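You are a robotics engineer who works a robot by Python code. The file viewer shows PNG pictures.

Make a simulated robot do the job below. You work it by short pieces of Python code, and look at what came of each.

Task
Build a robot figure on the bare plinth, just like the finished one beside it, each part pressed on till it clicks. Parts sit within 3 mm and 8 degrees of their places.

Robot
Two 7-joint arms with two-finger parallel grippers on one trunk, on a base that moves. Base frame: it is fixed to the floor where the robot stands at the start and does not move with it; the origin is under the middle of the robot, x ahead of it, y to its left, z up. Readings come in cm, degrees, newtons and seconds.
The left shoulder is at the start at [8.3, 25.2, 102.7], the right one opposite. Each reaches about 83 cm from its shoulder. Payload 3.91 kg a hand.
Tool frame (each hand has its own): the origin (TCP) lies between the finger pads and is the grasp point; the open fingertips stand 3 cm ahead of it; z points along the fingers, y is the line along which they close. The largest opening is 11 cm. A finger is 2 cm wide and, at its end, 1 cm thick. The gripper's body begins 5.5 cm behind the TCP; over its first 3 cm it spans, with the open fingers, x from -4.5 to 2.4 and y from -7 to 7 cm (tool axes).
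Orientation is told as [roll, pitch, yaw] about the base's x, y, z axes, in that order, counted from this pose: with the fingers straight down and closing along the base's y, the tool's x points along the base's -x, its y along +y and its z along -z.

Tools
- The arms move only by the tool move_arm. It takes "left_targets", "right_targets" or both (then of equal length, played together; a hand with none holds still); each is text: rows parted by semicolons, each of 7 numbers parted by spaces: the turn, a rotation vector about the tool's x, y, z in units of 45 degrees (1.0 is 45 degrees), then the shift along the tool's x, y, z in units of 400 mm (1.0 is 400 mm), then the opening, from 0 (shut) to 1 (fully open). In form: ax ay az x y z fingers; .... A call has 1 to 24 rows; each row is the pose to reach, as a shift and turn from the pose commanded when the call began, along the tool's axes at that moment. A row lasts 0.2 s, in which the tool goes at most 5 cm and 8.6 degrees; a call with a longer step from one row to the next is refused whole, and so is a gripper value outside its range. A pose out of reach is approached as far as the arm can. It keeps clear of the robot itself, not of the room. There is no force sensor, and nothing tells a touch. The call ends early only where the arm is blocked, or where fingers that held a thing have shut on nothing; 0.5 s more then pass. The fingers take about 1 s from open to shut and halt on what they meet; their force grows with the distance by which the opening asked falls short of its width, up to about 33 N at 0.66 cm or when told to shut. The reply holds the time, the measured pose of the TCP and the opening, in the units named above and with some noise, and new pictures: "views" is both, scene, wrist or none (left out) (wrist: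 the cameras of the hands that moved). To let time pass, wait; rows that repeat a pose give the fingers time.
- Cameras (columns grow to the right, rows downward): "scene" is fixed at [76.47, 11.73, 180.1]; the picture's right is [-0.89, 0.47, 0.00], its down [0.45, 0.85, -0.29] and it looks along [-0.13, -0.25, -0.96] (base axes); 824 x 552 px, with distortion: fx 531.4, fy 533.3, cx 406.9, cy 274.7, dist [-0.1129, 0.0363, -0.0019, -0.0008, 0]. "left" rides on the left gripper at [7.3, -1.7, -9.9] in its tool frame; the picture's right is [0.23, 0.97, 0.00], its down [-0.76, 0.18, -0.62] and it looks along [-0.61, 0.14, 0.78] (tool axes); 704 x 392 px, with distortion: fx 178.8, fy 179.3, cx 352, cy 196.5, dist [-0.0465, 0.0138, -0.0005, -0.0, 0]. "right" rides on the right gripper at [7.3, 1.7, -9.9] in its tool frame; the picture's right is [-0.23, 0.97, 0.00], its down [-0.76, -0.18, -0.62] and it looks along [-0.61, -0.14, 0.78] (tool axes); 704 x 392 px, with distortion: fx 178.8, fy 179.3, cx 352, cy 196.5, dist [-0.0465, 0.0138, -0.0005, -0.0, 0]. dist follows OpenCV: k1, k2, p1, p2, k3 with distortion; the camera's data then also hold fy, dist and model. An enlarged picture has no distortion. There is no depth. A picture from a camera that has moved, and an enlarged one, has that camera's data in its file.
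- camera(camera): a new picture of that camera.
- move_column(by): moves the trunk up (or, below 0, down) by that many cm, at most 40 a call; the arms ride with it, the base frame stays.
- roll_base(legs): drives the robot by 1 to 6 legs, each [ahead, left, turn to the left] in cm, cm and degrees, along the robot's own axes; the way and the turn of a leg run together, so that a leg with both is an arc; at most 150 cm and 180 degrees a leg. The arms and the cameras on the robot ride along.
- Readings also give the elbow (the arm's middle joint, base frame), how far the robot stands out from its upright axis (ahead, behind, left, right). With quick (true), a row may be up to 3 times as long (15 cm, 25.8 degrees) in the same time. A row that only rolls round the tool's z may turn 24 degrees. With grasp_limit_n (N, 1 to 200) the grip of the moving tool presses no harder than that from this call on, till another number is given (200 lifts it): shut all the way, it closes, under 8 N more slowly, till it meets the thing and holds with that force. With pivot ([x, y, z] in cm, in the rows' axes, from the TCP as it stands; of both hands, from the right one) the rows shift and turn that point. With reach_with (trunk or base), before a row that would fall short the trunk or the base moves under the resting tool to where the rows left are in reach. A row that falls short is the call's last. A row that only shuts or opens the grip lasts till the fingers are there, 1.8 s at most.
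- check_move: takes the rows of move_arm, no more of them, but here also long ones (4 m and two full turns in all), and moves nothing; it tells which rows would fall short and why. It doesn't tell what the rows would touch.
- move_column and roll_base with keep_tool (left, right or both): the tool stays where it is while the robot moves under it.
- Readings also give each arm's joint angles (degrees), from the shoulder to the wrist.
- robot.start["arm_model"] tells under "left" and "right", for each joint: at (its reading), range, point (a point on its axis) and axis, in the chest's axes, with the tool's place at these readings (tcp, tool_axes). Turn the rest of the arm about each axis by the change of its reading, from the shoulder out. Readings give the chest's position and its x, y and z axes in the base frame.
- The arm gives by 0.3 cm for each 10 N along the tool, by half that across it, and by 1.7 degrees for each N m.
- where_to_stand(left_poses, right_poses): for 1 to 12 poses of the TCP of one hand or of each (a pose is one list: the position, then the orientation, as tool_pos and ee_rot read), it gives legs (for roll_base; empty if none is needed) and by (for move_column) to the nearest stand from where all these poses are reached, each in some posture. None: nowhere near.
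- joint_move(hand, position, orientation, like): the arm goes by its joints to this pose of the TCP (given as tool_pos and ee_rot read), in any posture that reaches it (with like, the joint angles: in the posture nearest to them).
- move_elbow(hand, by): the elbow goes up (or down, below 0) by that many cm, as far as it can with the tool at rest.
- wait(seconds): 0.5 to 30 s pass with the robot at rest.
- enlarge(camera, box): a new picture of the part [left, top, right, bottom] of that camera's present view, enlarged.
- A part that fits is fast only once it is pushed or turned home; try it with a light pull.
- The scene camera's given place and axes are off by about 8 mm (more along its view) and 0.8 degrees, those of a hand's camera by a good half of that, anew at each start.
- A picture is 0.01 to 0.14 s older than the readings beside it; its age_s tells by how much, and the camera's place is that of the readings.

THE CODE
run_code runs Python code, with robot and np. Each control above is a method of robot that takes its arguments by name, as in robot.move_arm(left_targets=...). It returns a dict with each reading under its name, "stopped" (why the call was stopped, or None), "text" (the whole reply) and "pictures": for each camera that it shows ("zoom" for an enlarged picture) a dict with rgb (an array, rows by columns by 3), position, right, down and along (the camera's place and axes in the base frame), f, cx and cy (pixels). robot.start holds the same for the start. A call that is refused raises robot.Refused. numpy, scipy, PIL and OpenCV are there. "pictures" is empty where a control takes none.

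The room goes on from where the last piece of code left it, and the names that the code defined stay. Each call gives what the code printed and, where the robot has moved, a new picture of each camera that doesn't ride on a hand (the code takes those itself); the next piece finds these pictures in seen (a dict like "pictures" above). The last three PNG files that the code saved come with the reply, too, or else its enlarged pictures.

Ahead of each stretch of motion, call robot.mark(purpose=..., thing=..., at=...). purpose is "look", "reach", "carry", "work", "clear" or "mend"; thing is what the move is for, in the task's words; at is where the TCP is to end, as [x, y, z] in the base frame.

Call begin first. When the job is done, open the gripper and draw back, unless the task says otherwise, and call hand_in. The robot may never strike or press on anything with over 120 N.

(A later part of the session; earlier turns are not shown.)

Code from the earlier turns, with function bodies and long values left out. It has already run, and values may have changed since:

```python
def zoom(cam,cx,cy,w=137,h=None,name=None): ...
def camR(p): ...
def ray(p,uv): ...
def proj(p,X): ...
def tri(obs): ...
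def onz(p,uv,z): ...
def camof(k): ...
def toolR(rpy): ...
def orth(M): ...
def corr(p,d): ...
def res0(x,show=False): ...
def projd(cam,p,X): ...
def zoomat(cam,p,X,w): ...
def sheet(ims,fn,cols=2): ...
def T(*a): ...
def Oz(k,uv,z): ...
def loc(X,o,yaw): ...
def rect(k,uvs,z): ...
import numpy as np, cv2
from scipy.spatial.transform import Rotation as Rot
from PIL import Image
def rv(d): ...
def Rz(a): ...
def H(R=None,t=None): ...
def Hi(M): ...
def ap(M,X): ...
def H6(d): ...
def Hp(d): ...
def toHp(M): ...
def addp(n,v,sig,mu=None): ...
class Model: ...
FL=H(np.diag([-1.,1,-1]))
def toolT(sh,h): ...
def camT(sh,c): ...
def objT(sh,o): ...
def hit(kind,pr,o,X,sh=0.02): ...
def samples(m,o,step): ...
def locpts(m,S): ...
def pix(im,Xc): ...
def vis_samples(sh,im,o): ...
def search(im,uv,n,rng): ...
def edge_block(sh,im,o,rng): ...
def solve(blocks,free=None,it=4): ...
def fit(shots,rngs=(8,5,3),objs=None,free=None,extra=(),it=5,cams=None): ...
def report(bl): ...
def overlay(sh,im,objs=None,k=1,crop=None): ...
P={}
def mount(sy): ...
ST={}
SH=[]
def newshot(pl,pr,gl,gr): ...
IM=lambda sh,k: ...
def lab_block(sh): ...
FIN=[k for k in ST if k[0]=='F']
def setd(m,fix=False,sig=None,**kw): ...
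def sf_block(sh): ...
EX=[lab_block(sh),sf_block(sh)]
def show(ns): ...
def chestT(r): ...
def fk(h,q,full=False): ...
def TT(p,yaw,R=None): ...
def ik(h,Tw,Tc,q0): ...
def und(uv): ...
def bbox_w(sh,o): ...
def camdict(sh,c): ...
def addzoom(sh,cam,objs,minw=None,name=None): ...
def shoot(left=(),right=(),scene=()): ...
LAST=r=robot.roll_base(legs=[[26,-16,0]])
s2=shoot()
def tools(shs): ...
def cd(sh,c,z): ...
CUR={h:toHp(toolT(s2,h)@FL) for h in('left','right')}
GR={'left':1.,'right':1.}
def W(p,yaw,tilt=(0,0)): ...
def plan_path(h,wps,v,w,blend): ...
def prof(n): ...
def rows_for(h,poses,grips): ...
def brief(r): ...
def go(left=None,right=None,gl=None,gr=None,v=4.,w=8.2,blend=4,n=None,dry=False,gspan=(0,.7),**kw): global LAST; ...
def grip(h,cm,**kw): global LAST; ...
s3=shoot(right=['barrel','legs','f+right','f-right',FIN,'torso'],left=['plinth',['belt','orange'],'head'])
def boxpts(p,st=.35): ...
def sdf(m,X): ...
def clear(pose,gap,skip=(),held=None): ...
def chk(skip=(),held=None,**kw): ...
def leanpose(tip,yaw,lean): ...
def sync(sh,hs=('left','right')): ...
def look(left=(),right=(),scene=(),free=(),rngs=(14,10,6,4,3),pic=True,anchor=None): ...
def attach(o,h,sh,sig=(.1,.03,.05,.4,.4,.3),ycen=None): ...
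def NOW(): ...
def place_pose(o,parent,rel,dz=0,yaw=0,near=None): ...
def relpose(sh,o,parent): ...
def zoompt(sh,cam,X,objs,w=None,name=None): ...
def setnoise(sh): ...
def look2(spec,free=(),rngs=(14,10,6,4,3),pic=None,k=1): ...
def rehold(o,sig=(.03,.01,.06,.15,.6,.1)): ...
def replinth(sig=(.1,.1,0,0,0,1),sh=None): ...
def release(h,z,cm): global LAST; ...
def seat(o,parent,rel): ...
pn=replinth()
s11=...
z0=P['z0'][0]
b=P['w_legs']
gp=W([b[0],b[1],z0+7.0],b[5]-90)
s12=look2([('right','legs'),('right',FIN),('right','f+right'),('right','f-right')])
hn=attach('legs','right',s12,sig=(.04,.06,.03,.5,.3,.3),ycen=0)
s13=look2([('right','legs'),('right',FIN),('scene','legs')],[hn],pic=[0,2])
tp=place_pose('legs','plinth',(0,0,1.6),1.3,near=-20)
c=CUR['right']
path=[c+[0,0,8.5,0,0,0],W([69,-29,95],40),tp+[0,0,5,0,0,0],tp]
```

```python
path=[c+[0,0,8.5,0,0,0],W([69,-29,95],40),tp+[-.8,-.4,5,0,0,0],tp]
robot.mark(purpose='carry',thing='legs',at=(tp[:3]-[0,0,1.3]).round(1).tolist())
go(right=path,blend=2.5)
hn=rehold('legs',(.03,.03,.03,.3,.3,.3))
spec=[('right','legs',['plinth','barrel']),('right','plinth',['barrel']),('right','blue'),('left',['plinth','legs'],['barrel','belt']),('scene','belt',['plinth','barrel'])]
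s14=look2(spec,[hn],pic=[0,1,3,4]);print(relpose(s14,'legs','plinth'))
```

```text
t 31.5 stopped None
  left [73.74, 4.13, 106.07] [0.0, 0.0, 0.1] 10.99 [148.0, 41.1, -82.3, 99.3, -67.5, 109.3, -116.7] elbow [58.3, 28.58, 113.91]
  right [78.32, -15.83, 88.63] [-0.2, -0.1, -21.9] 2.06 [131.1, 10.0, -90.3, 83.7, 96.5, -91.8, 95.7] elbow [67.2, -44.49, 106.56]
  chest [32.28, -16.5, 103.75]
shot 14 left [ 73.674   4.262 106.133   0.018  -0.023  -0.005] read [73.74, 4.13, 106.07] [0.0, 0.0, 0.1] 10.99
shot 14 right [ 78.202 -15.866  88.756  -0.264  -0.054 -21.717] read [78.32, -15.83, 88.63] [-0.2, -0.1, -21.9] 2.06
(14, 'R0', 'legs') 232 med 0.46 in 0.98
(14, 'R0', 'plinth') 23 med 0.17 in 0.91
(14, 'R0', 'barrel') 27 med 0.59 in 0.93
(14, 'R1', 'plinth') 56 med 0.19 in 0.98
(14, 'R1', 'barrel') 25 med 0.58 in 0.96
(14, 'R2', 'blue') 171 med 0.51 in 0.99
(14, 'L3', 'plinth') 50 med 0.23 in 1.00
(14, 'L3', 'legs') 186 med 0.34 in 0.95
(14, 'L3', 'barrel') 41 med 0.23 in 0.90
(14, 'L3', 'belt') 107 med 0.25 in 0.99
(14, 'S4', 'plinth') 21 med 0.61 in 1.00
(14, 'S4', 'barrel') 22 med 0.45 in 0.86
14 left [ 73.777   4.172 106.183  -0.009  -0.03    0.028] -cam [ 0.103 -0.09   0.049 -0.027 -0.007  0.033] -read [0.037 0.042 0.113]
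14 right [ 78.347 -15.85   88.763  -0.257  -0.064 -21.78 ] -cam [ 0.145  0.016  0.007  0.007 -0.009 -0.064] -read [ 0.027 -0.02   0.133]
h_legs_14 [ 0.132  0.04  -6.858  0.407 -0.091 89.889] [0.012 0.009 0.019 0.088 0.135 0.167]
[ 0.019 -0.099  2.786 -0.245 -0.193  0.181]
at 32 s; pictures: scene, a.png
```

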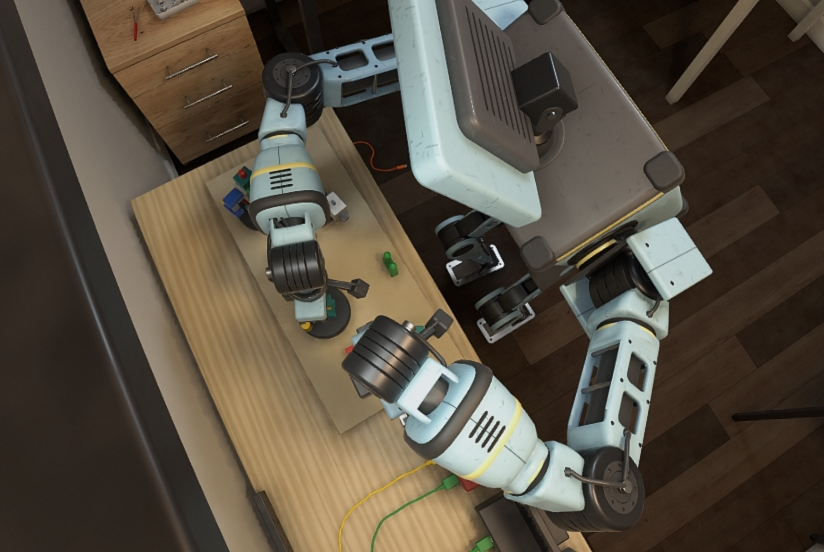

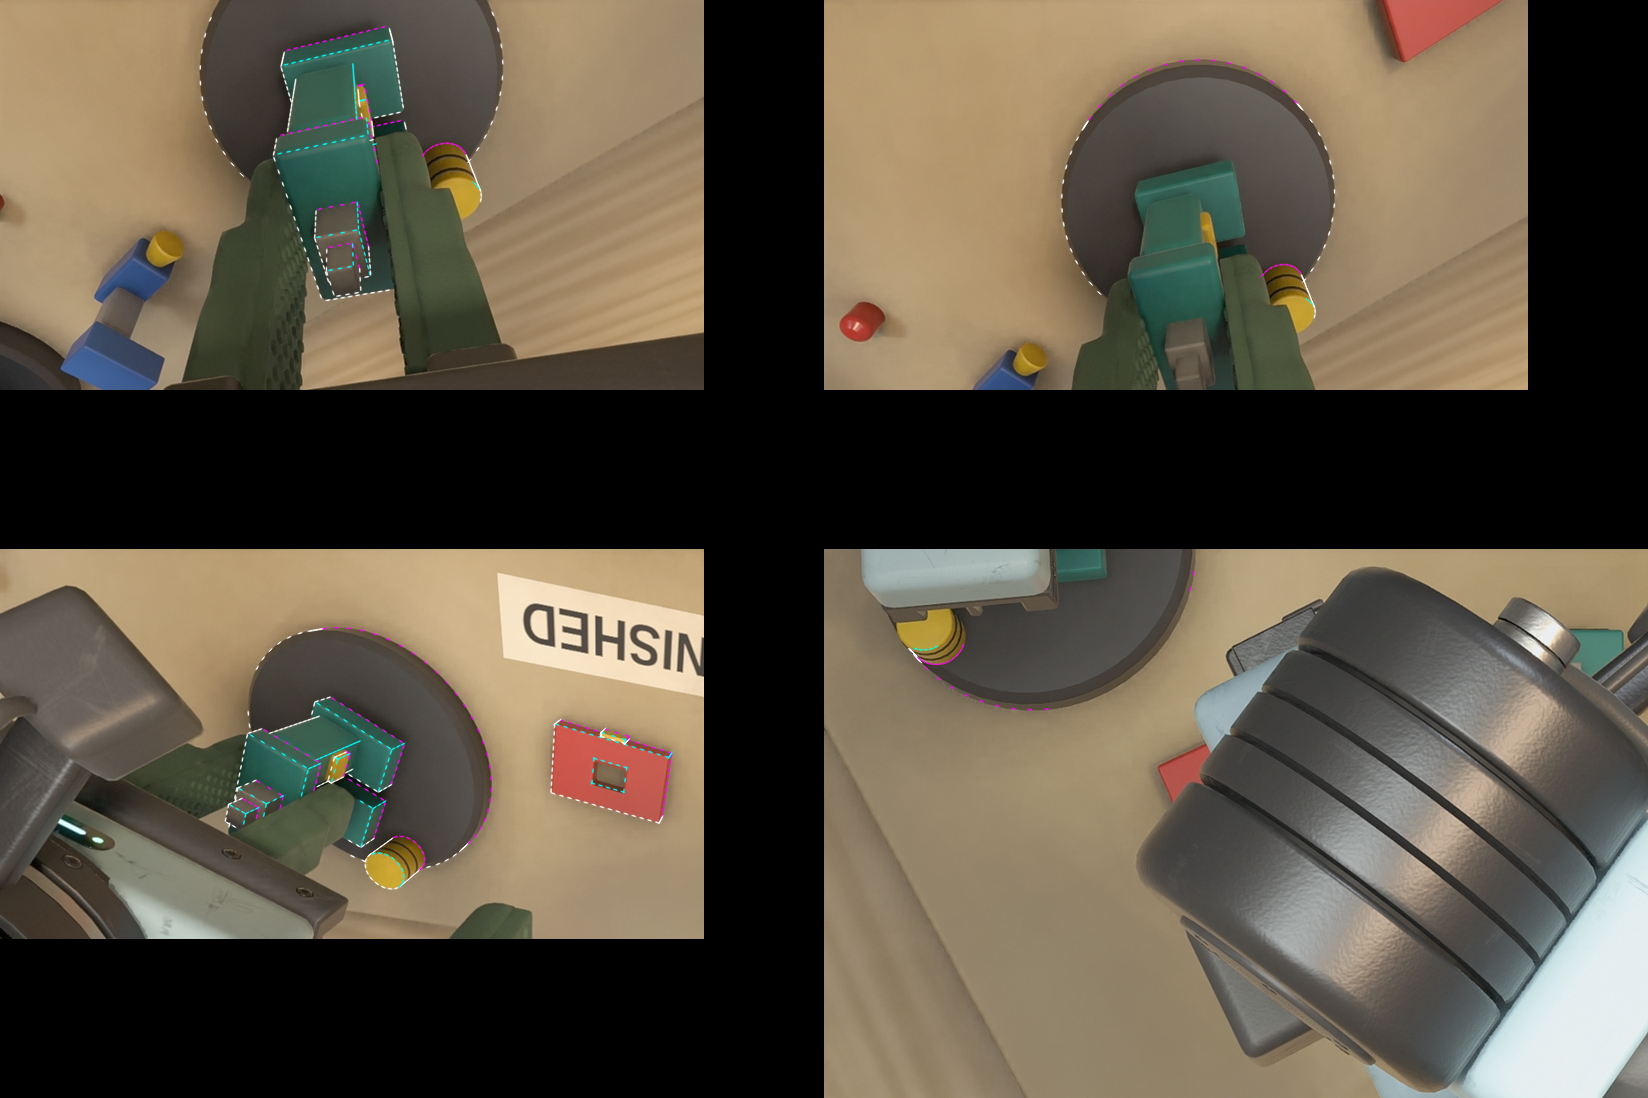

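```python
def shift_pose(o,parent,rel,dz,sock=(0,0,0)):
    h,hn=ST[o][1][1:];Tp=objT(NOW(),parent)[0];c=CUR[h].copy()
    c[:3]+=ap(Tp,np.array(rel,float)+sock+[0,0,dz])-ap(Hp(CUR[h])@Hp(P[hn]),sock);return c
sync(s14,['right'])
seatp=shift_pose('legs','plinth',(0,-.01,1.6),0)
robot.mark(purpose='work',thing='press the legs onto the plinth',at=seatp[:3].round(1).tolist())
up=lambda p,d:p+[0,0,d,0,0,0]
go(right=[up(seatp,.92),up(seatp,.15)],v=.25,blend=.05)
spec=spec[:4]
hn=rehold('legs',(.03,.03,.03,.3,.3,.3))
s15=look2(spec,[hn],pic=[0,3]);print(relpose(s15,'legs','plinth'),CUR['right'])
```

```text
t 32.9 stopped None
  left [73.71, 4.14, 106.08] [0.0, 0.0, 0.1] 10.99 [148.0, 41.1, -82.3, 99.3, -67.5, 109.3, -116.7] elbow [58.3, 28.58, 113.91]
  right [78.38, -15.98, 88.34] [0.1, -0.1, -21.8] 2.06 [130.6, 10.4, -90.3, 84.2, 96.0, -91.3, 95.8] elbow [66.99, -44.56, 106.4]
  chest [32.24, -16.49, 103.76]
shot 15 left [ 73.637   4.272 106.145   0.01   -0.04   -0.002] read [73.71, 4.14, 106.08] [0.0, 0.0, 0.1] 10.99
shot 15 right [ 78.203 -15.952  88.423   0.027  -0.141 -21.77 ] read [78.38, -15.98, 88.34] [0.1, -0.1, -21.8] 2.06
(15, 'R0', 'legs') 232 med 0.47 in 0.97
(15, 'R0', 'plinth') 23 med 0.13 in 0.91
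(15, 'R0', 'barrel') 28 med 0.51 in 0.93
(15, 'R1', 'plinth') 56 med 0.13 in 0.96
(15, 'R1', 'barrel') 26 med 0.51 in 0.96
(15, 'R2', 'blue') 163 med 0.46 in 0.99
(15, 'L3', 'plinth') 48 med 0.24 in 1.00
(15, 'L3', 'legs') 184 med 0.34 in 0.96
(15, 'L3', 'barrel') 40 med 0.21 in 0.93
(15, 'L3', 'belt') 107 med 0.23 in 1.00
15 left [ 73.746   4.174 106.189  -0.018  -0.043   0.036] -cam [ 0.109 -0.098  0.044 -0.029 -0.003  0.038] -read [0.036 0.034 0.109]
15 right [ 78.349 -15.965  88.373   0.051  -0.157 -21.792] -cam [ 0.146 -0.014 -0.05   0.024 -0.016 -0.022] -read [-0.031  0.015  0.033]
h_legs_15 [ 0.132  0.042 -6.852  0.413 -0.081 89.937] [0.012 0.009 0.019 0.09  0.136 0.17 ]
[-0.046 -0.141  2.402 -0.206 -0.52   0.217] [ 78.257 -15.834  87.727  -0.257  -0.064 -21.78 ]
at 33 s; pictures: scene, a.png
```

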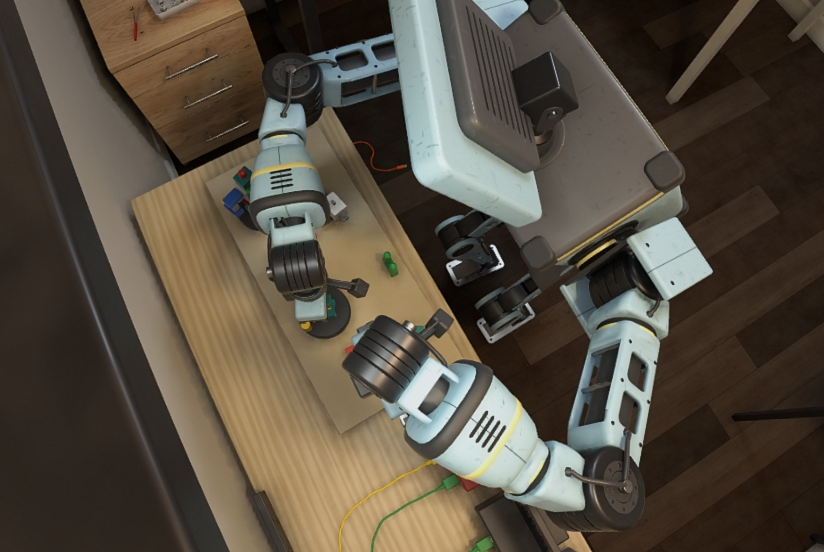

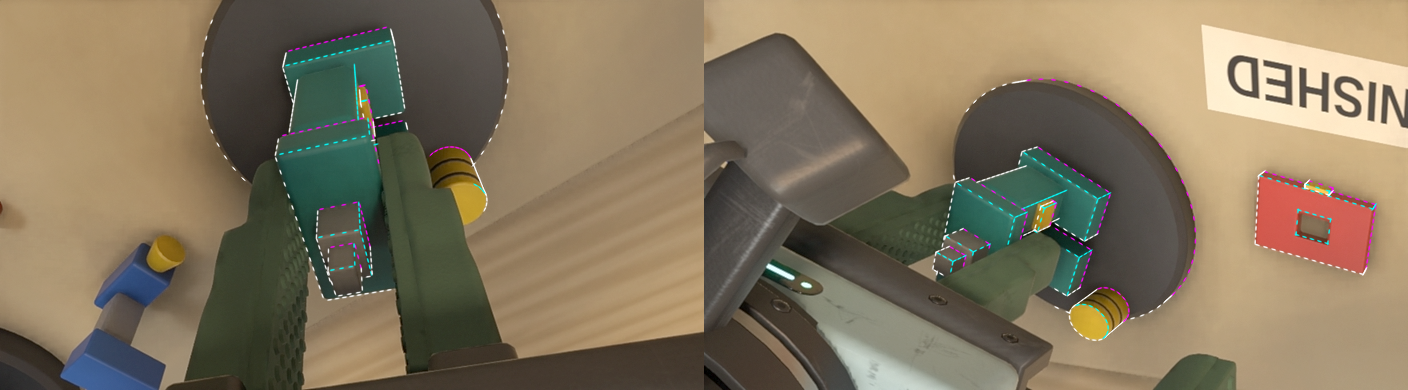

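```python
def pl_dir(v,parent='plinth'): return objT(NOW(),parent)[0][:3,:3]@np.array(v,float)
c=CUR['right'].copy();c[2]=88.373+.1;c[:3]+=pl_dir([.03,.08,0])
robot.mark(purpose='mend',thing='line the legs up with their pegs',at=c[:3].round(1).tolist())
go(right=[c],n=2)
s16=look2(spec,[],pic=None);print(relpose(s16,'legs','plinth'),CUR['right'])
```

```text
t 33.6 stopped None
  left [73.74, 4.14, 106.08] [0.0, 0.0, 0.1] 10.99 [148.0, 41.1, -82.3, 99.3, -67.5, 109.3, -116.7] elbow [58.3, 28.58, 113.91]
  right [78.18, -15.8, 88.73] [-0.3, -0.1, -21.7] 2.06 [130.9, 9.9, -90.1, 84.0, 96.3, -91.9, 96.0] elbow [67.2, -44.33, 106.48]
  chest [32.27, -16.49, 103.75]
shot 16 left [ 73.663   4.262 106.143   0.008  -0.02    0.005] read [73.74, 4.14, 106.08] [0.0, 0.0, 0.1] 10.99
shot 16 right [ 78.071 -15.663  88.742  -0.29    0.001 -21.736] read [78.18, -15.8, 88.73] [-0.3, -0.1, -21.7] 2.06
(16, 'R0', 'legs') 231 med 0.43 in 0.97
(16, 'R0', 'plinth') 24 med 0.16 in 0.92
(16, 'R0', 'barrel') 24 med 0.42 in 0.96
(16, 'R1', 'plinth') 56 med 0.18 in 0.96
(16, 'R1', 'barrel') 22 med 0.46 in 0.95
(16, 'R2', 'blue') 166 med 0.44 in 0.98
(16, 'L3', 'plinth') 48 med 0.27 in 1.00
(16, 'L3', 'legs') 186 med 0.35 in 0.96
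(16, 'L3', 'barrel') 40 med 0.24 in 0.90
(16, 'L3', 'belt') 107 med 0.25 in 0.99
16 left [ 73.776   4.17  106.181  -0.02   -0.024   0.033] -cam [ 0.112 -0.092  0.038 -0.029 -0.004  0.028] -read [0.036 0.03  0.101]
16 right [ 78.18  -15.77   88.634  -0.266  -0.01  -21.76 ] -cam [ 0.109 -0.108 -0.108  0.024 -0.011 -0.024] -read [-0.     0.03  -0.096]
[ 0.029  0.091  2.663 -0.189 -0.171  0.25 ] [ 78.194 -15.776  88.473  -0.257  -0.064 -21.78 ]
at 34 s; pictures: scene, 200_zoom.png, 201_zoom.png, 202_zoom.png
```

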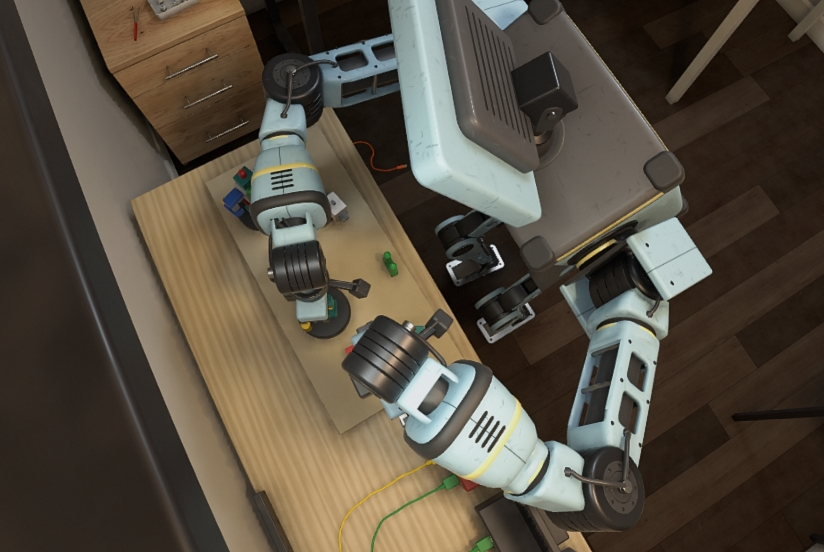

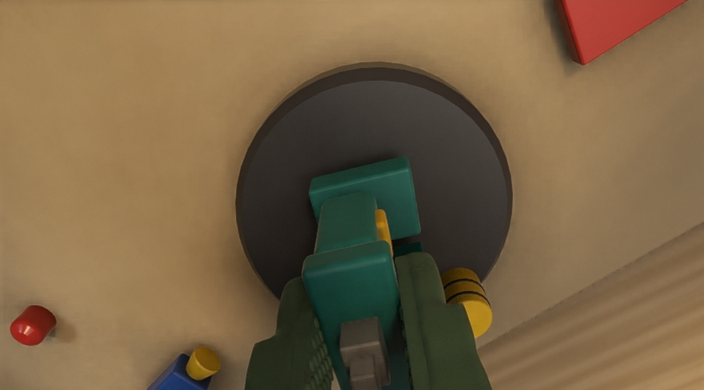

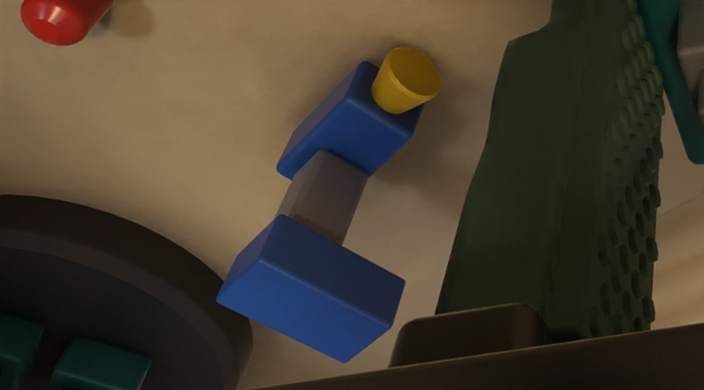

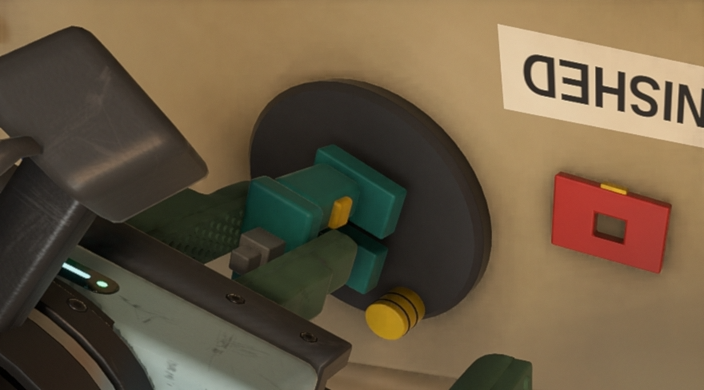

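```python
c=CUR['right'].copy();c[2]=88.27;c[:3]+=pl_dir([-.02,-.07,0])
go(right=[c],n=2)
def blank(): Image.fromarray(np.zeros((8,8,3),np.uint8)).save('a.png')
s17=look2(spec,[],pic=[0]);print(relpose(s17,'legs','plinth'),CUR['right'])
```

```text
t 34.4 stopped None
  left [73.75, 4.13, 106.07] [0.0, 0.0, 0.1] 10.99 [148.0, 41.1, -82.3, 99.3, -67.5, 109.3, -116.7] elbow [58.3, 28.58, 113.91]
  right [78.27, -15.82, 88.43] [-0.2, -0.1, -21.7] 2.06 [130.6, 9.9, -90.2, 83.9, 96.1, -91.8, 95.9] elbow [66.86, -44.41, 106.24]
  chest [32.28, -16.49, 103.75]
shot 17 left [ 73.684   4.261 106.133   0.012  -0.021  -0.007] read [73.75, 4.13, 106.07] [0.0, 0.0, 0.1] 10.99
shot 17 right [ 78.151 -15.665  88.562  -0.235   0.055 -21.753] read [78.27, -15.82, 88.43] [-0.2, -0.1, -21.7] 2.06
(17, 'R0', 'legs') 231 med 0.45 in 0.98
(17, 'R0', 'plinth') 24 med 0.18 in 0.92
(17, 'R0', 'barrel') 24 med 0.45 in 0.96
(17, 'R1', 'plinth') 56 med 0.16 in 0.96
(17, 'R1', 'barrel') 21 med 0.66 in 0.95
(17, 'R2', 'blue') 168 med 0.43 in 0.99
(17, 'L3', 'plinth') 47 med 0.21 in 1.00
(17, 'L3', 'legs') 186 med 0.39 in 0.96
(17, 'L3', 'barrel') 40 med 0.18 in 0.90
(17, 'L3', 'belt') 107 med 0.25 in 0.99
17 left [ 73.788   4.17  106.198  -0.018  -0.014   0.032] -cam [ 0.104 -0.091  0.065 -0.031  0.007  0.039] -read [0.038 0.04  0.128]
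17 right [ 78.271 -15.781  88.465  -0.229   0.022 -21.768] -cam [ 0.12  -0.116 -0.097  0.006 -0.033 -0.015] -read [0.001 0.039 0.035]
[ 0.056  0.008  2.494 -0.144 -0.193  0.241] [ 78.252 -15.821  88.27   -0.257  -0.064 -21.78 ]
at 34 s; pictures: scene, a.png
```

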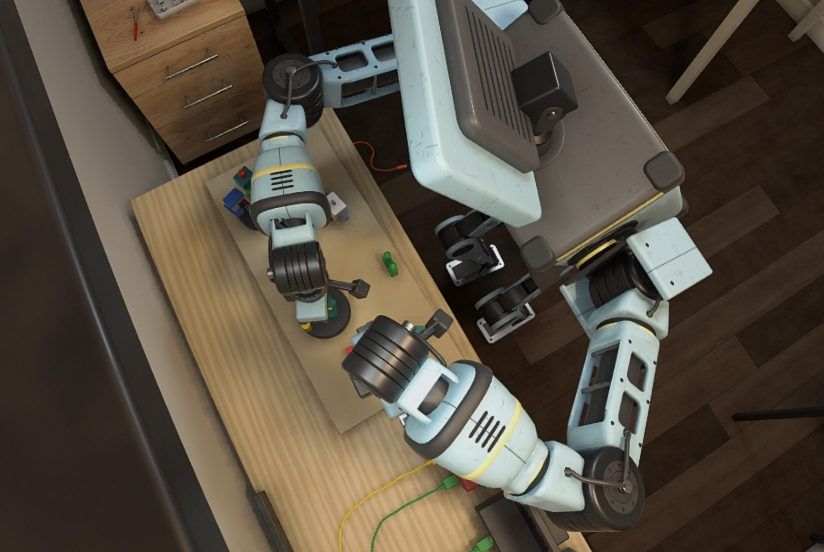

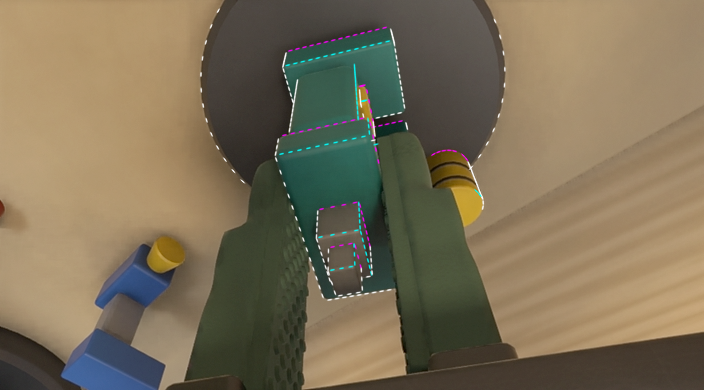

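```python
robot.mark(purpose='work',thing='press the legs onto the plinth',at=seatp[:3].round(1).tolist())
c=CUR['right'].copy();c[2]-=.27;c[:3]+=pl_dir([-.04,0,0])
go(right=[c],n=2)
s18=look2(spec,[],pic=[0]);print(relpose(s18,'legs','plinth'),CUR['right'])
```

```text
t 35.1 stopped None
  left [73.74, 4.13, 106.07] [0.0, 0.0, 0.1] 10.99 [148.0, 41.1, -82.3, 99.3, -67.5, 109.3, -116.7] elbow [58.3, 28.58, 113.91]
  right [78.33, -15.95, 88.43] [-0.2, 0.0, -21.7] 2.06 [130.4, 10.2, -90.3, 84.0, 96.0, -91.6, 95.8] elbow [67.03, -44.58, 106.56]
  chest [32.27, -16.5, 103.75]
shot 18 left [ 73.674   4.252 106.143   0.015  -0.023  -0.005] read [73.74, 4.13, 106.07] [0.0, 0.0, 0.1] 10.99
shot 18 right [ 78.067 -15.96   88.383  -0.228   0.035 -21.716] read [78.33, -15.95, 88.43] [-0.2, 0.0, -21.7] 2.06
(18, 'R0', 'legs') 232 med 0.45 in 0.97
(18, 'R0', 'plinth') 24 med 0.14 in 0.92
(18, 'R0', 'barrel') 26 med 0.42 in 0.92
(18, 'R1', 'plinth') 56 med 0.12 in 0.96
(18, 'R1', 'barrel') 24 med 0.47 in 0.96
(18, 'R2', 'blue') 165 med 0.52 in 0.99
(18, 'L3', 'plinth') 47 med 0.33 in 1.00
(18, 'L3', 'legs') 185 med 0.27 in 0.97
(18, 'L3', 'barrel') 41 med 0.33 in 0.93
(18, 'L3', 'belt') 104 med 0.20 in 0.99
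18 left [ 73.778   4.162 106.173  -0.011  -0.035   0.018] -cam [ 0.104 -0.09   0.03  -0.026 -0.012  0.023] -read [0.038 0.032 0.103]
18 right [ 78.291 -15.917  88.282  -0.176   0.03  -21.755] -cam [ 0.224  0.043 -0.102  0.052 -0.006 -0.039] -read [-0.039  0.033 -0.148]
[-0.057 -0.058  2.31  -0.117 -0.239  0.254] [ 78.237 -15.858  88.     -0.257  -0.064 -21.78 ]
at 35 s; pictures: scene, a.png
```

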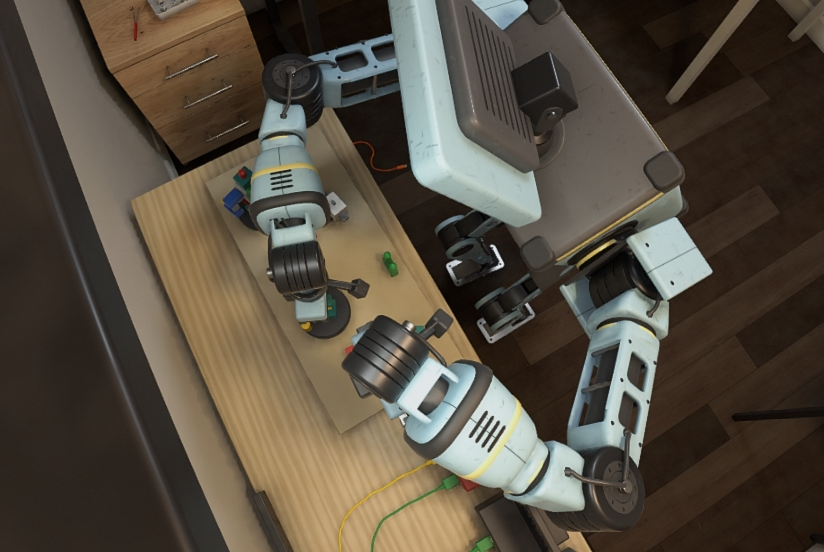

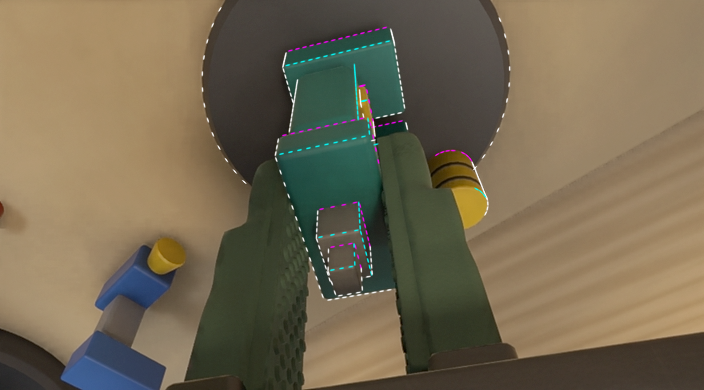

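```python
c=CUR['right'].copy();c[2]=seatp[2]-.65;c[:3]+=pl_dir([.04,.06,0])
go(right=[c],n=5)
hn=rehold('legs',(.03,.03,.06,.3,.3,.3));pn=replinth()
s19=look2(spec,[hn,pn],pic=[0,3]);print(relpose(s19,'legs','plinth'),CUR['right'])
```

```text
t 36.4 stopped None
  left [73.72, 4.13, 106.08] [0.0, 0.0, 0.1] 10.99 [148.1, 41.1, -82.3, 99.2, -67.4, 109.4, -116.7] elbow [58.3, 28.58, 113.91]
  right [78.34, -15.87, 87.55] [-0.2, 0.0, -21.8] 2.06 [130.6, 10.1, -91.5, 84.1, 96.3, -90.5, 95.9] elbow [67.03, -44.58, 106.56]
  chest [32.24, -16.54, 103.66]
shot 19 left [ 73.648   4.261 106.146   0.014  -0.044  -0.012] read [73.72, 4.13, 106.08] [0.0, 0.0, 0.1] 10.99
shot 19 right [ 78.124 -15.818  87.709  -0.218   0.067 -21.811] read [78.34, -15.87, 87.55] [-0.2, 0.0, -21.8] 2.06
(19, 'R0', 'legs') 233 med 0.43 in 0.97
(19, 'R0', 'plinth') 25 med 0.17 in 0.96
(19, 'R0', 'barrel') 20 med 0.35 in 0.85
(19, 'R1', 'plinth') 56 med 0.14 in 0.98
(19, 'R1', 'barrel') 18 med 0.39 in 0.89
(19, 'R2', 'blue') 154 med 0.44 in 0.99
(19, 'L3', 'plinth') 43 med 0.14 in 1.00
(19, 'L3', 'legs') 183 med 0.35 in 0.95
(19, 'L3', 'barrel') 39 med 0.20 in 0.90
(19, 'L3', 'belt') 107 med 0.20 in 1.00
19 left [ 73.756   4.168 106.184  -0.009  -0.044   0.017] -cam [ 0.108 -0.093  0.038 -0.023 -0.     0.029] -read [0.036 0.038 0.104]
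19 right [ 78.245 -15.847  87.598  -0.206   0.057 -21.806] -cam [ 0.121 -0.029 -0.111  0.012 -0.011  0.005] -read [-0.095  0.023  0.048]
h_legs_19 [ 0.135  0.039 -6.849  0.383 -0.102 90.001] [0.013 0.009 0.023 0.09  0.142 0.17 ]
w_plinth_19 [ 78.373 -15.873   0.      0.      0.     67.826] [0.015 0.019 0.    0.    0.    0.179]
[-0.009 -0.009  1.63  -0.125 -0.171  0.369] [ 78.196 -15.799  86.927  -0.257  -0.064 -21.78 ]
at 36 s; pictures: scene, a.png
```

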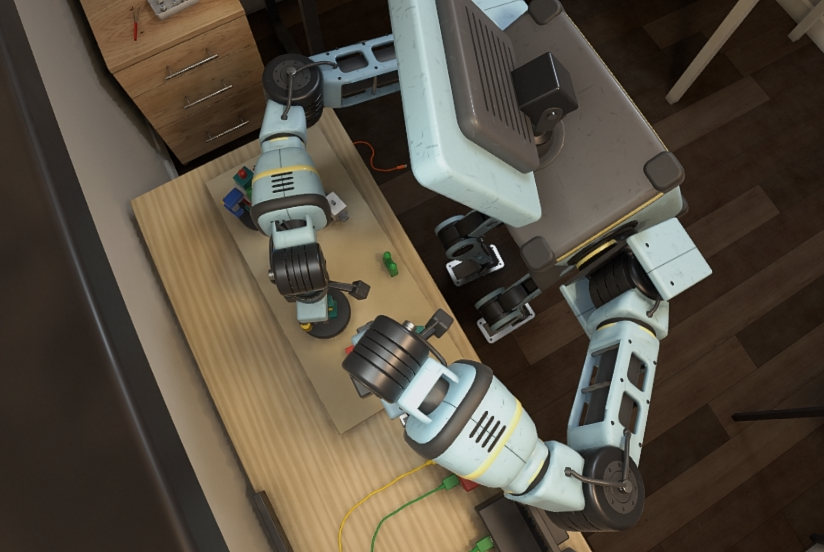

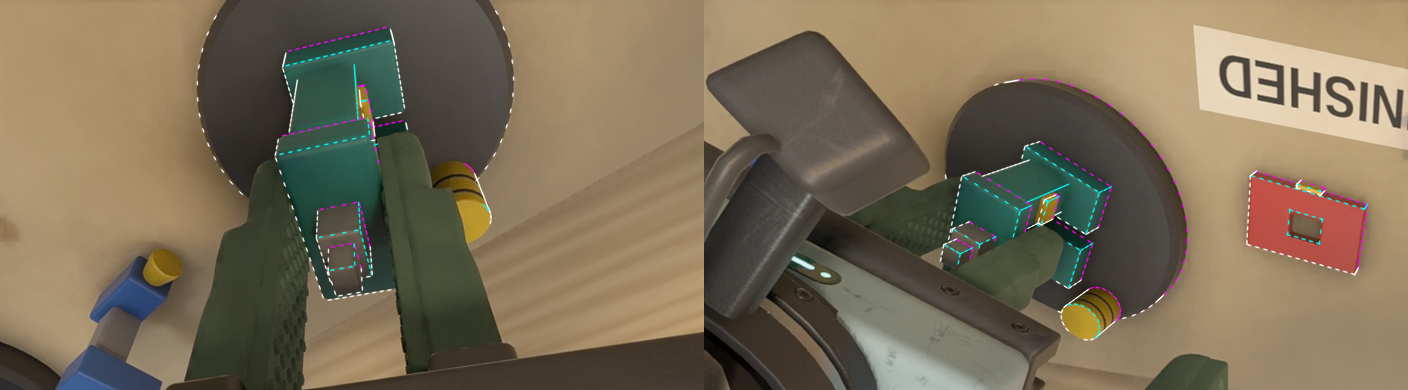

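```python
def pull(o,parent,spec,d=.17,pic=[0]):
    h=ST[o][1][1];a=toHp(toolT(SH[-1],h)@FL);c=CUR[h].copy();c[2]=a[2]+d;c[:2]=(c[:2]+a[:2])/2
    robot.mark(purpose='work',thing='light pull on the '+NAME[o],at=c[:3].round(1).tolist())
    go(**{h:[c]},n=3)
    hn=rehold(o,(.02,.02,.04,.2,.3,.2));pn=replinth((.15,.15,.2,1.,1.,1))
    s=look2(spec,[hn,pn],pic=pic);print('rel',relpose(s,o,parent));return a[2]
NAME=dict(legs='legs',belt='red belt',torso='torso',blue='blue arm',orange='orange arm',head='head',pack='green backpack',lamp='red lamp',barrel='yellow barrel')
zs=pull('legs','plinth',spec,pic=[0,3])
```

```text
t 37.4 stopped None
  left [73.76, 4.14, 106.07] [0.0, 0.0, 0.1] 10.99 [148.2, 41.1, -82.2, 99.2, -67.4, 109.4, -116.7] elbow [58.3, 28.58, 113.91]
  right [78.2, -15.92, 88.03] [-0.3, -0.1, -21.7] 2.06 [130.9, 10.3, -91.2, 84.3, 96.4, -90.8, 95.9] elbow [67.14, -44.64, 106.32]
  chest [32.28, -16.54, 103.65]
shot 20 left [ 73.692   4.261 106.142   0.007  -0.014  -0.002] read [73.76, 4.14, 106.07] [0.0, 0.0, 0.1] 10.99
shot 20 right [ 78.068 -15.911  87.999  -0.271   0.014 -21.749] read [78.2, -15.92, 88.03] [-0.3, -0.1, -21.7] 2.06
(20, 'R0', 'legs') 232 med 0.45 in 0.98
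(20, 'R0', 'plinth') 25 med 0.33 in 0.96
(20, 'R0', 'barrel') 20 med 0.23 in 0.90
(20, 'R1', 'plinth') 56 med 0.15 in 0.98
(20, 'R1', 'barrel') 18 med 0.31 in 0.94
(20, 'R2', 'blue') 161 med 0.37 in 0.98
(20, 'L3', 'plinth') 45 med 0.14 in 1.00
(20, 'L3', 'legs') 185 med 0.37 in 0.96
(20, 'L3', 'barrel') 39 med 0.21 in 0.92
(20, 'L3', 'belt') 105 med 0.23 in 1.00
20 left [ 73.793   4.161 106.184  -0.012  -0.017   0.017] -cam [ 0.1   -0.099  0.042 -0.019 -0.004  0.019] -read [0.033 0.021 0.114]
20 right [ 78.263 -15.981  87.925  -0.271   0.002 -21.753] -cam [ 0.195 -0.071 -0.074  0.001 -0.012 -0.003] -read [ 0.063 -0.061 -0.105]
h_legs_20 [ 0.137  0.035 -6.851  0.344 -0.109 89.995] [0.011 0.008 0.021 0.082 0.136 0.141]
w_plinth_20 [ 78.4   -16.013   0.312   0.277  -0.044  67.937] [0.018 0.025 0.034 0.395 0.441 0.321]
rel [-0.009 -0.008  1.643 -0.27   0.18   0.307]
at 37 s; pictures: scene, a.png
```

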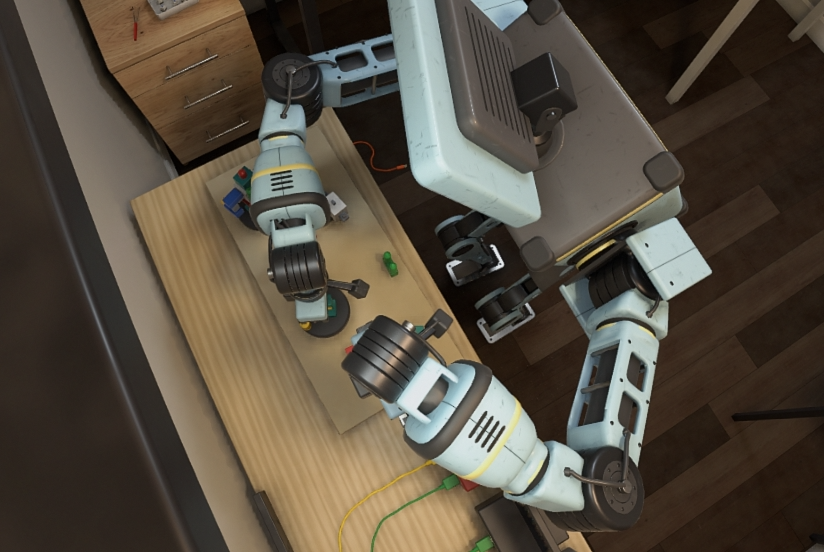

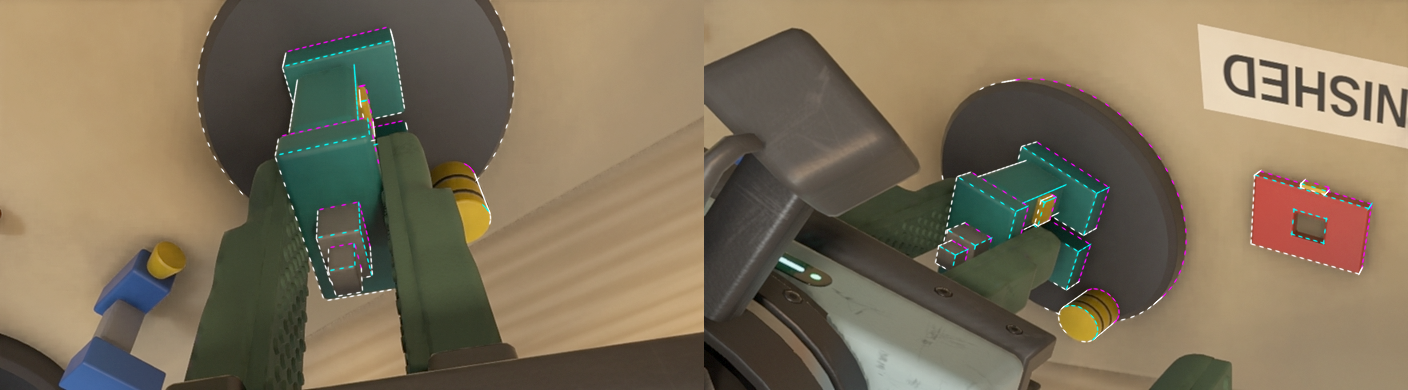

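```python
robot.mark(purpose='clear',thing='legs',at=[78.2,-15.9,95])
release('right',CUR['right'][2]-.37,4.2)
seat('legs','plinth',(0,0,1.62));pn=replinth((.15,.15,0,0,0,1))
def jac(h,q):
    M=fk(h,q);J=[]
    for i in range(7):
        M2=fk(h,q+np.eye(7)[i]*.01);J.append(np.r_[M2[:3,3]-M[:3,3],20*Rot.from_matrix(M2[:3,:3]@M[:3,:3].T).as_rotvec()]/.01)
    return M,np.array(J).T
def simq(h,q,poses):
    Tc=chestT(LAST);q=np.array(q,float);out=[]
    for p in poses:
        Tg=Hi(Tc)@Hp(p)@FL
        for _ in range(4):
            M,J=jac(h,q);q=q+np.linalg.pinv(J)@np.r_[Tg[:3,3]-M[:3,3],20*Rot.from_matrix(Tg[:3,:3]@M[:3,:3].T).as_rotvec()]
        out.append(q.copy())
    return out
def monclear(q):
    J=ap(chestT(LAST),fk('left',q,True)[1]);X=np.vstack([np.linspace(J[1],J[3],30),np.linspace(J[3],J[5],30)])
    d=np.maximum(np.abs(X-[63.5,40,89])-[1.2,14.2,9.3],0);return np.linalg.norm(d,axis=1).min().round(1),J[3].round(1)
print('test',simq('right',s2['read']['right_joint angles'],np.linspace(W([64.3,-52.5,100.9],0),W([64,-52.2,82.8],0),6))[-1],s3['read']['right_joint angles'])
q=np.array(LAST['left_joint angles'],float)
for j1 in(148,156,162,168):
    while q[0]<j1:
        M,J=jac('left',q);nv=np.linalg.svd(J)[2][-1];q=simq('left',q+nv*np.sign(nv[0]),[CUR['left']])[0]
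    print(j1,q.round(),monclear(q))
    for n,p in[('belt',W([76.6,-4.5,82.3],88)),('or',W([71.5,3.7,86],13)),('head',W([64.8,-3.6,83],153))]:
        qq=simq('left',q,np.linspace(CUR['left'],p,15))[-1];print('   ',n,qq.round(),monclear(qq))
```

```text
t 38.0 stopped None
  left [73.75, 4.13, 106.07] [0.0, 0.0, 0.1] 10.99 [148.2, 41.1, -82.3, 99.2, -67.4, 109.4, -116.7] elbow [58.3, 28.58, 113.91]
  right [78.3, -15.95, 87.83] [-0.3, -0.1, -21.7] 4.16 [130.7, 10.3, -91.3, 84.3, 96.2, -90.7, 95.9] elbow [67.21, -44.36, 106.18]
  chest [32.27, -16.54, 103.65]
test [119.1    80.817 -85.891 131.521  88.676 -89.766  50.762] [117.6, 80.8, -84.4, 131.4, 88.3, -89.9, 50.6]
148 [ 148.   41.  -82.   99.  -67.  109. -117.] (np.float64(15.7), array([ 58.4,  28.3, 113.8]))
    belt [ 132.   31. -101.  103.  -86.   81.  -21.] (np.float64(7.8), array([ 63.8,  23.2, 105.7]))
    or [131.  48. -93. 118. -85.  89. -97.] (np.float64(7.0), array([ 58.1,  31.5, 105.2]))
    head [ 141.   36. -108.  129.  -85.   75.   62.] (np.float64(10.8), array([ 61.5,  26.1, 109.6]))
156 [ 156.   41.  -93.   99.  -63.  103. -120.] (np.float64(18.6), array([ 56.7,  28.5, 116.7]))
    belt [ 141.   28. -113.  103.  -79.   72.  -22.] (np.float64(12.3), array([ 63.5,  22. , 110.1]))
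    or [ 141.   47. -105.  118.  -82.   82.  -98.] (np.float64(9.7), array([ 57.8,  31.1, 108.8]))
    head [ 153.   31. -122.  129.  -79.   63.   61.] (np.float64(16.3), array([ 60.7,  23.9, 115.4]))
162 [ 162.   41. -101.   99.  -60.   99. -122.] (np.float64(20.4), array([ 55.6,  28.3, 118.6]))
    belt [ 147.   25. -122.  103.  -73.   66.  -24.] (np.float64(15.4), array([ 63.2,  20.6, 113.2]))
    or [ 147.   46. -113.  118.  -79.   77.  -99.] (np.float64(11.6), array([ 57.6,  30.5, 111.3]))
    head [ 162.   25. -132.  129.  -74.   53.   58.] (np.float64(20.3), array([ 59.6,  21. , 119.9]))
168 [ 168.   40. -109.   99.  -56.   95. -125.] (np.float64(22.3), array([ 54.4,  27.8, 120.7]))
    belt [ 154.   21. -131.  103.  -66.   58.  -28.] (np.float64(18.8), array([ 62.6,  18.4, 116.5]))
    or [ 154.   43. -122.  118.  -75.   71. -100.] (np.float64(13.7), array([ 57.3,  29.5, 114.2]))
    head [ 172.   16. -143.  129.  -63.   40.   50.] (np.float64(24.8), array([ 57.7,  16. , 124.8]))
at 38 s; pictures: scene
```

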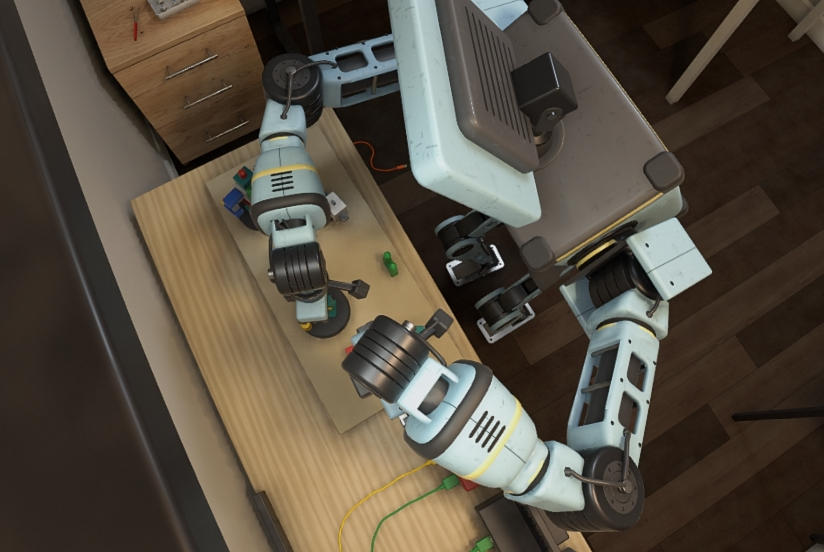

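```python
s21=look2(spec,[pn],pic=None);print(CUR['right'])
b=P['w_belt'];gpL=W([b[0]-.05,b[1],z0+3.22],b[5]-90)
b=P['w_torso'];gpR=W([b[0],b[1],z0+5.1],b[5]-90)
robot.mark(purpose='reach',thing='red belt',at=gpL[:3].round(1).tolist())
LAST=r=robot.move_elbow(hand='left',by=5);brief(r)
pr_=[CUR['right']+[0,0,9,0,0,0],W([69,-31,96],20),gpR+[0,0,9,0,0,0]]
pl_=[W([75,1,103],45),gpL+[0,0,8,0,0,0]]
chk(right=pr_,left=pl_,gr=5.4,gl=6,gspan=(.25,.8),blend=3)
PO,G=go(right=pr_,left=pl_,dry=True,blend=3);print(np.c_[PO['left'],PO['right']][:,[0,1,2,5,6,7,8,11]].round(1));blank()
```

```text
shot 21 left [ 73.675   4.261 106.144   0.013  -0.026  -0.007] read [73.75, 4.13, 106.07] [0.0, 0.0, 0.1] 10.99
shot 21 right [ 78.156 -15.899  87.618  -0.345  -0.017 -21.708] read [78.3, -15.95, 87.83] [-0.3, -0.1, -21.7] 4.16
(21, 'R0', 'legs') 272 med 0.51 in 0.97
(21, 'R0', 'plinth') 25 med 0.27 in 1.00
(21, 'R0', 'barrel') 15 med 0.98 in 0.80
(21, 'R1', 'plinth') 56 med 0.17 in 1.00
(21, 'R1', 'barrel') 13 med 1.09 in 0.92
(21, 'R2', 'blue') 106 med 0.65 in 0.98
(21, 'L3', 'plinth') 43 med 0.11 in 1.00
(21, 'L3', 'legs') 203 med 0.38 in 0.98
(21, 'L3', 'barrel') 30 med 0.29 in 0.93
(21, 'L3', 'belt') 104 med 0.26 in 1.00
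21 left [ 73.784   4.155 106.163   0.005  -0.036  -0.008] -cam [ 0.109 -0.106  0.02  -0.008 -0.01  -0.001] -read [0.034 0.025 0.093]
21 right [ 78.258 -15.95   87.741  -0.314  -0.037 -21.731] -cam [ 0.102 -0.051  0.124  0.03  -0.02  -0.023] -read [-0.042  0.    -0.089]
w_plinth_21 [ 78.398 -16.008   0.      0.      0.     68.172] [0.013 0.017 0.    0.    0.    0.117]
[ 78.221 -15.823  87.398  -0.257  -0.064 -21.78 ]
t 39.0 stopped None
  left [73.73, 4.12, 106.07] [0.1, 0.1, 0.0] 10.99 [161.0, 40.9, -100.1, 99.3, -60.4, 99.8, -121.5] elbow [55.88, 28.26, 118.14]
  right [78.28, -15.97, 87.81] [-0.3, -0.1, -21.7] 4.16 [130.5, 10.3, -91.4, 84.3, 96.1, -90.6, 95.9] elbow [66.71, -44.6, 106.37]
  chest [32.24, -16.34, 103.84]
left 19 rows [('orange', (6.53, 17)), ('belt', (7.45, 18)), ('head', (8.12, 18)), ('legs', (10.41, 15)), ('barrel', (19.71, 8))]
right 19 rows [('legs', (0.97, 0)), ('barrel', (3.22, 0)), ('plinth', (4.81, 0)), ('torso', (6.95, 18)), ('Fpack', (7.07, 14))]
hands apart 20.0
[[ 73.8   4.  106.    2.1  78.2 -15.8  89.  -21.8]
 [ 73.9   3.7 105.8   6.1  78.2 -15.8  92.2 -21.8]
 [ 74.1   3.4 105.4  11.1  77.7 -16.7  95.8 -19.4]
 [ 74.2   3.  105.   16.2  75.9 -19.6  96.3 -11.2]
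 [ 74.3   2.7 104.7  21.2  74.1 -22.6  96.2  -3.1]
 [ 74.5   2.3 104.3  26.3  72.3 -25.6  96.1   5.1]
 [ 74.6   1.9 103.9  31.3  70.5 -28.5  96.1  13.2]
 [ 74.8   1.5 103.4  36.4  69.6 -30.   95.9  21.4]
 [ 74.9   1.1 102.7  41.4  69.2 -30.8  95.6  29.6]
 [ 75.1   0.7 102.   46.5  68.8 -31.4  95.4  37.7]
 [ 75.2   0.1 101.   51.5  68.6 -31.8  95.1  45.9]
 [ 75.4  -0.5  99.6  56.6  68.4 -32.2  94.9  54. ]
 [ 75.6  -1.1  98.1  61.6  68.2 -32.5  94.6  62.2]
 [ 75.8  -1.8  96.6  66.7  68.  -32.8  94.3  70.4]
 [ 76.   -2.4  95.1  71.7  67.9 -33.1  94.1  78.5]
 [ 76.1  -3.   93.6  76.8  67.7 -33.4  93.8  86.7]
 [ 76.3  -3.7  92.1  81.8  67.6 -33.7  93.5  94.8]
 [ 76.5  -4.2  90.9  85.9  67.5 -34.   93.3 101.4]
 [ 76.5  -4.5  90.3  87.9  67.4 -34.1  93.2 104.6]]
at 39 s; pictures: scene, a.png
```

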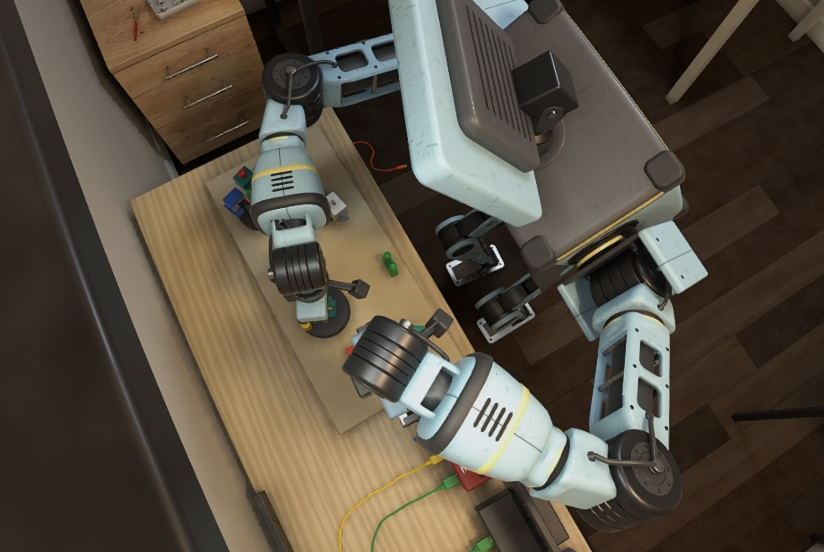

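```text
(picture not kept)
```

```python
CUR['right'][2]+=.25
pr_=[CUR['right']+[0,0,10,0,0,0],W([69,-31,98.5],20),W([gpR[0],gpR[1],98.5],gpR[5])]
pl_=[W([75,1,103],45),gpL+[0,0,5,0,0,0]]
go(right=pr_,left=pl_,gr=5.4,gl=6,gspan=(.25,.8),blend=3)
print(monclear(np.array(LAST['left_joint angles'])))
s22=look2([('left','belt'),('left','orange'),('left','head'),('left','f+left'),('left','f-left'),('right',['plinth','legs'],['barrel']),('right','torso',['lamp']),('right','blue'),('right','pack'),('scene',['plinth','blue'],['legs','barrel'])],[pn,'r_legs'],pic=[0,1,5,9])
```

```text
t 43.5 stopped None
  left [76.46, -4.56, 87.09] [0.0, -0.3, 88.0] 5.94 [145.6, 28.4, -111.5, 102.3, -73.6, 76.1, -23.9] elbow [62.67, 22.13, 112.78]
  right [67.38, -34.13, 98.56] [0.0, 0.1, 104.5] 5.37 [139.3, 44.3, -79.6, 119.8, 110.1, -102.3, -25.7] elbow [58.65, -62.82, 109.82]
  chest [32.18, -16.36, 103.82]
(np.float64(14.6), array([ 62.7,  22.3, 112.8]))
shot 22 left [76.516 -4.525 87.047  0.203  0.021 87.813] read [76.46, -4.56, 87.09] [0.0, -0.3, 88.0] 5.94
shot 22 right [ 67.184 -34.065  98.527   0.129  -0.098 104.51 ] read [67.38, -34.13, 98.56] [0.0, 0.1, 104.5] 5.37
(22, 'L0', 'belt') 142 med 0.74 in 0.96
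(22, 'L1', 'orange') 73 med 2.07 in 0.99
(22, 'L2', 'head') 120 med 0.42 in 0.98
(22, 'L3', 'f+left') 32 med 1.04 in 1.00
(22, 'L4', 'f-left') 32 med 1.07 in 0.94
(22, 'R5', 'plinth') 32 med 0.38 in 0.91
(22, 'R6', 'torso') 272 med 0.49 in 0.89
(22, 'R6', 'lamp') 39 med 0.38 in 0.97
(22, 'R7', 'blue') 190 med 0.52 in 0.99
(22, 'R8', 'pack') 158 med 0.37 in 0.97
(22, 'S9', 'plinth') 30 med 0.16 in 0.97
(22, 'S9', 'blue') 115 med 0.15 in 1.00
(22, 'S9', 'legs') 6 med 0.02 in 1.00
(22, 'S9', 'barrel') 31 med 0.19 in 0.97
22 left [76.546 -4.584 87.096  0.223 -0.004 87.808] -cam [ 0.03  -0.058  0.049  0.02  -0.024 -0.005] -read [ 0.086 -0.024  0.006]
22 right [ 67.405 -34.102  98.509   0.153  -0.025 104.435] -cam [ 0.221 -0.038 -0.018  0.024  0.073 -0.075] -read [ 0.025  0.028 -0.051]
w_plinth_21 [ 78.424 -16.046   0.      0.      0.     68.116] [0.009 0.015 0.    0.    0.    0.326]
r_legs [ 0.001 -0.002  1.62   0.014  0.013 -0.038] [0.019 0.017 0.02  0.172 0.191 0.48 ]
at 43 s; pictures: scene, a.png
```

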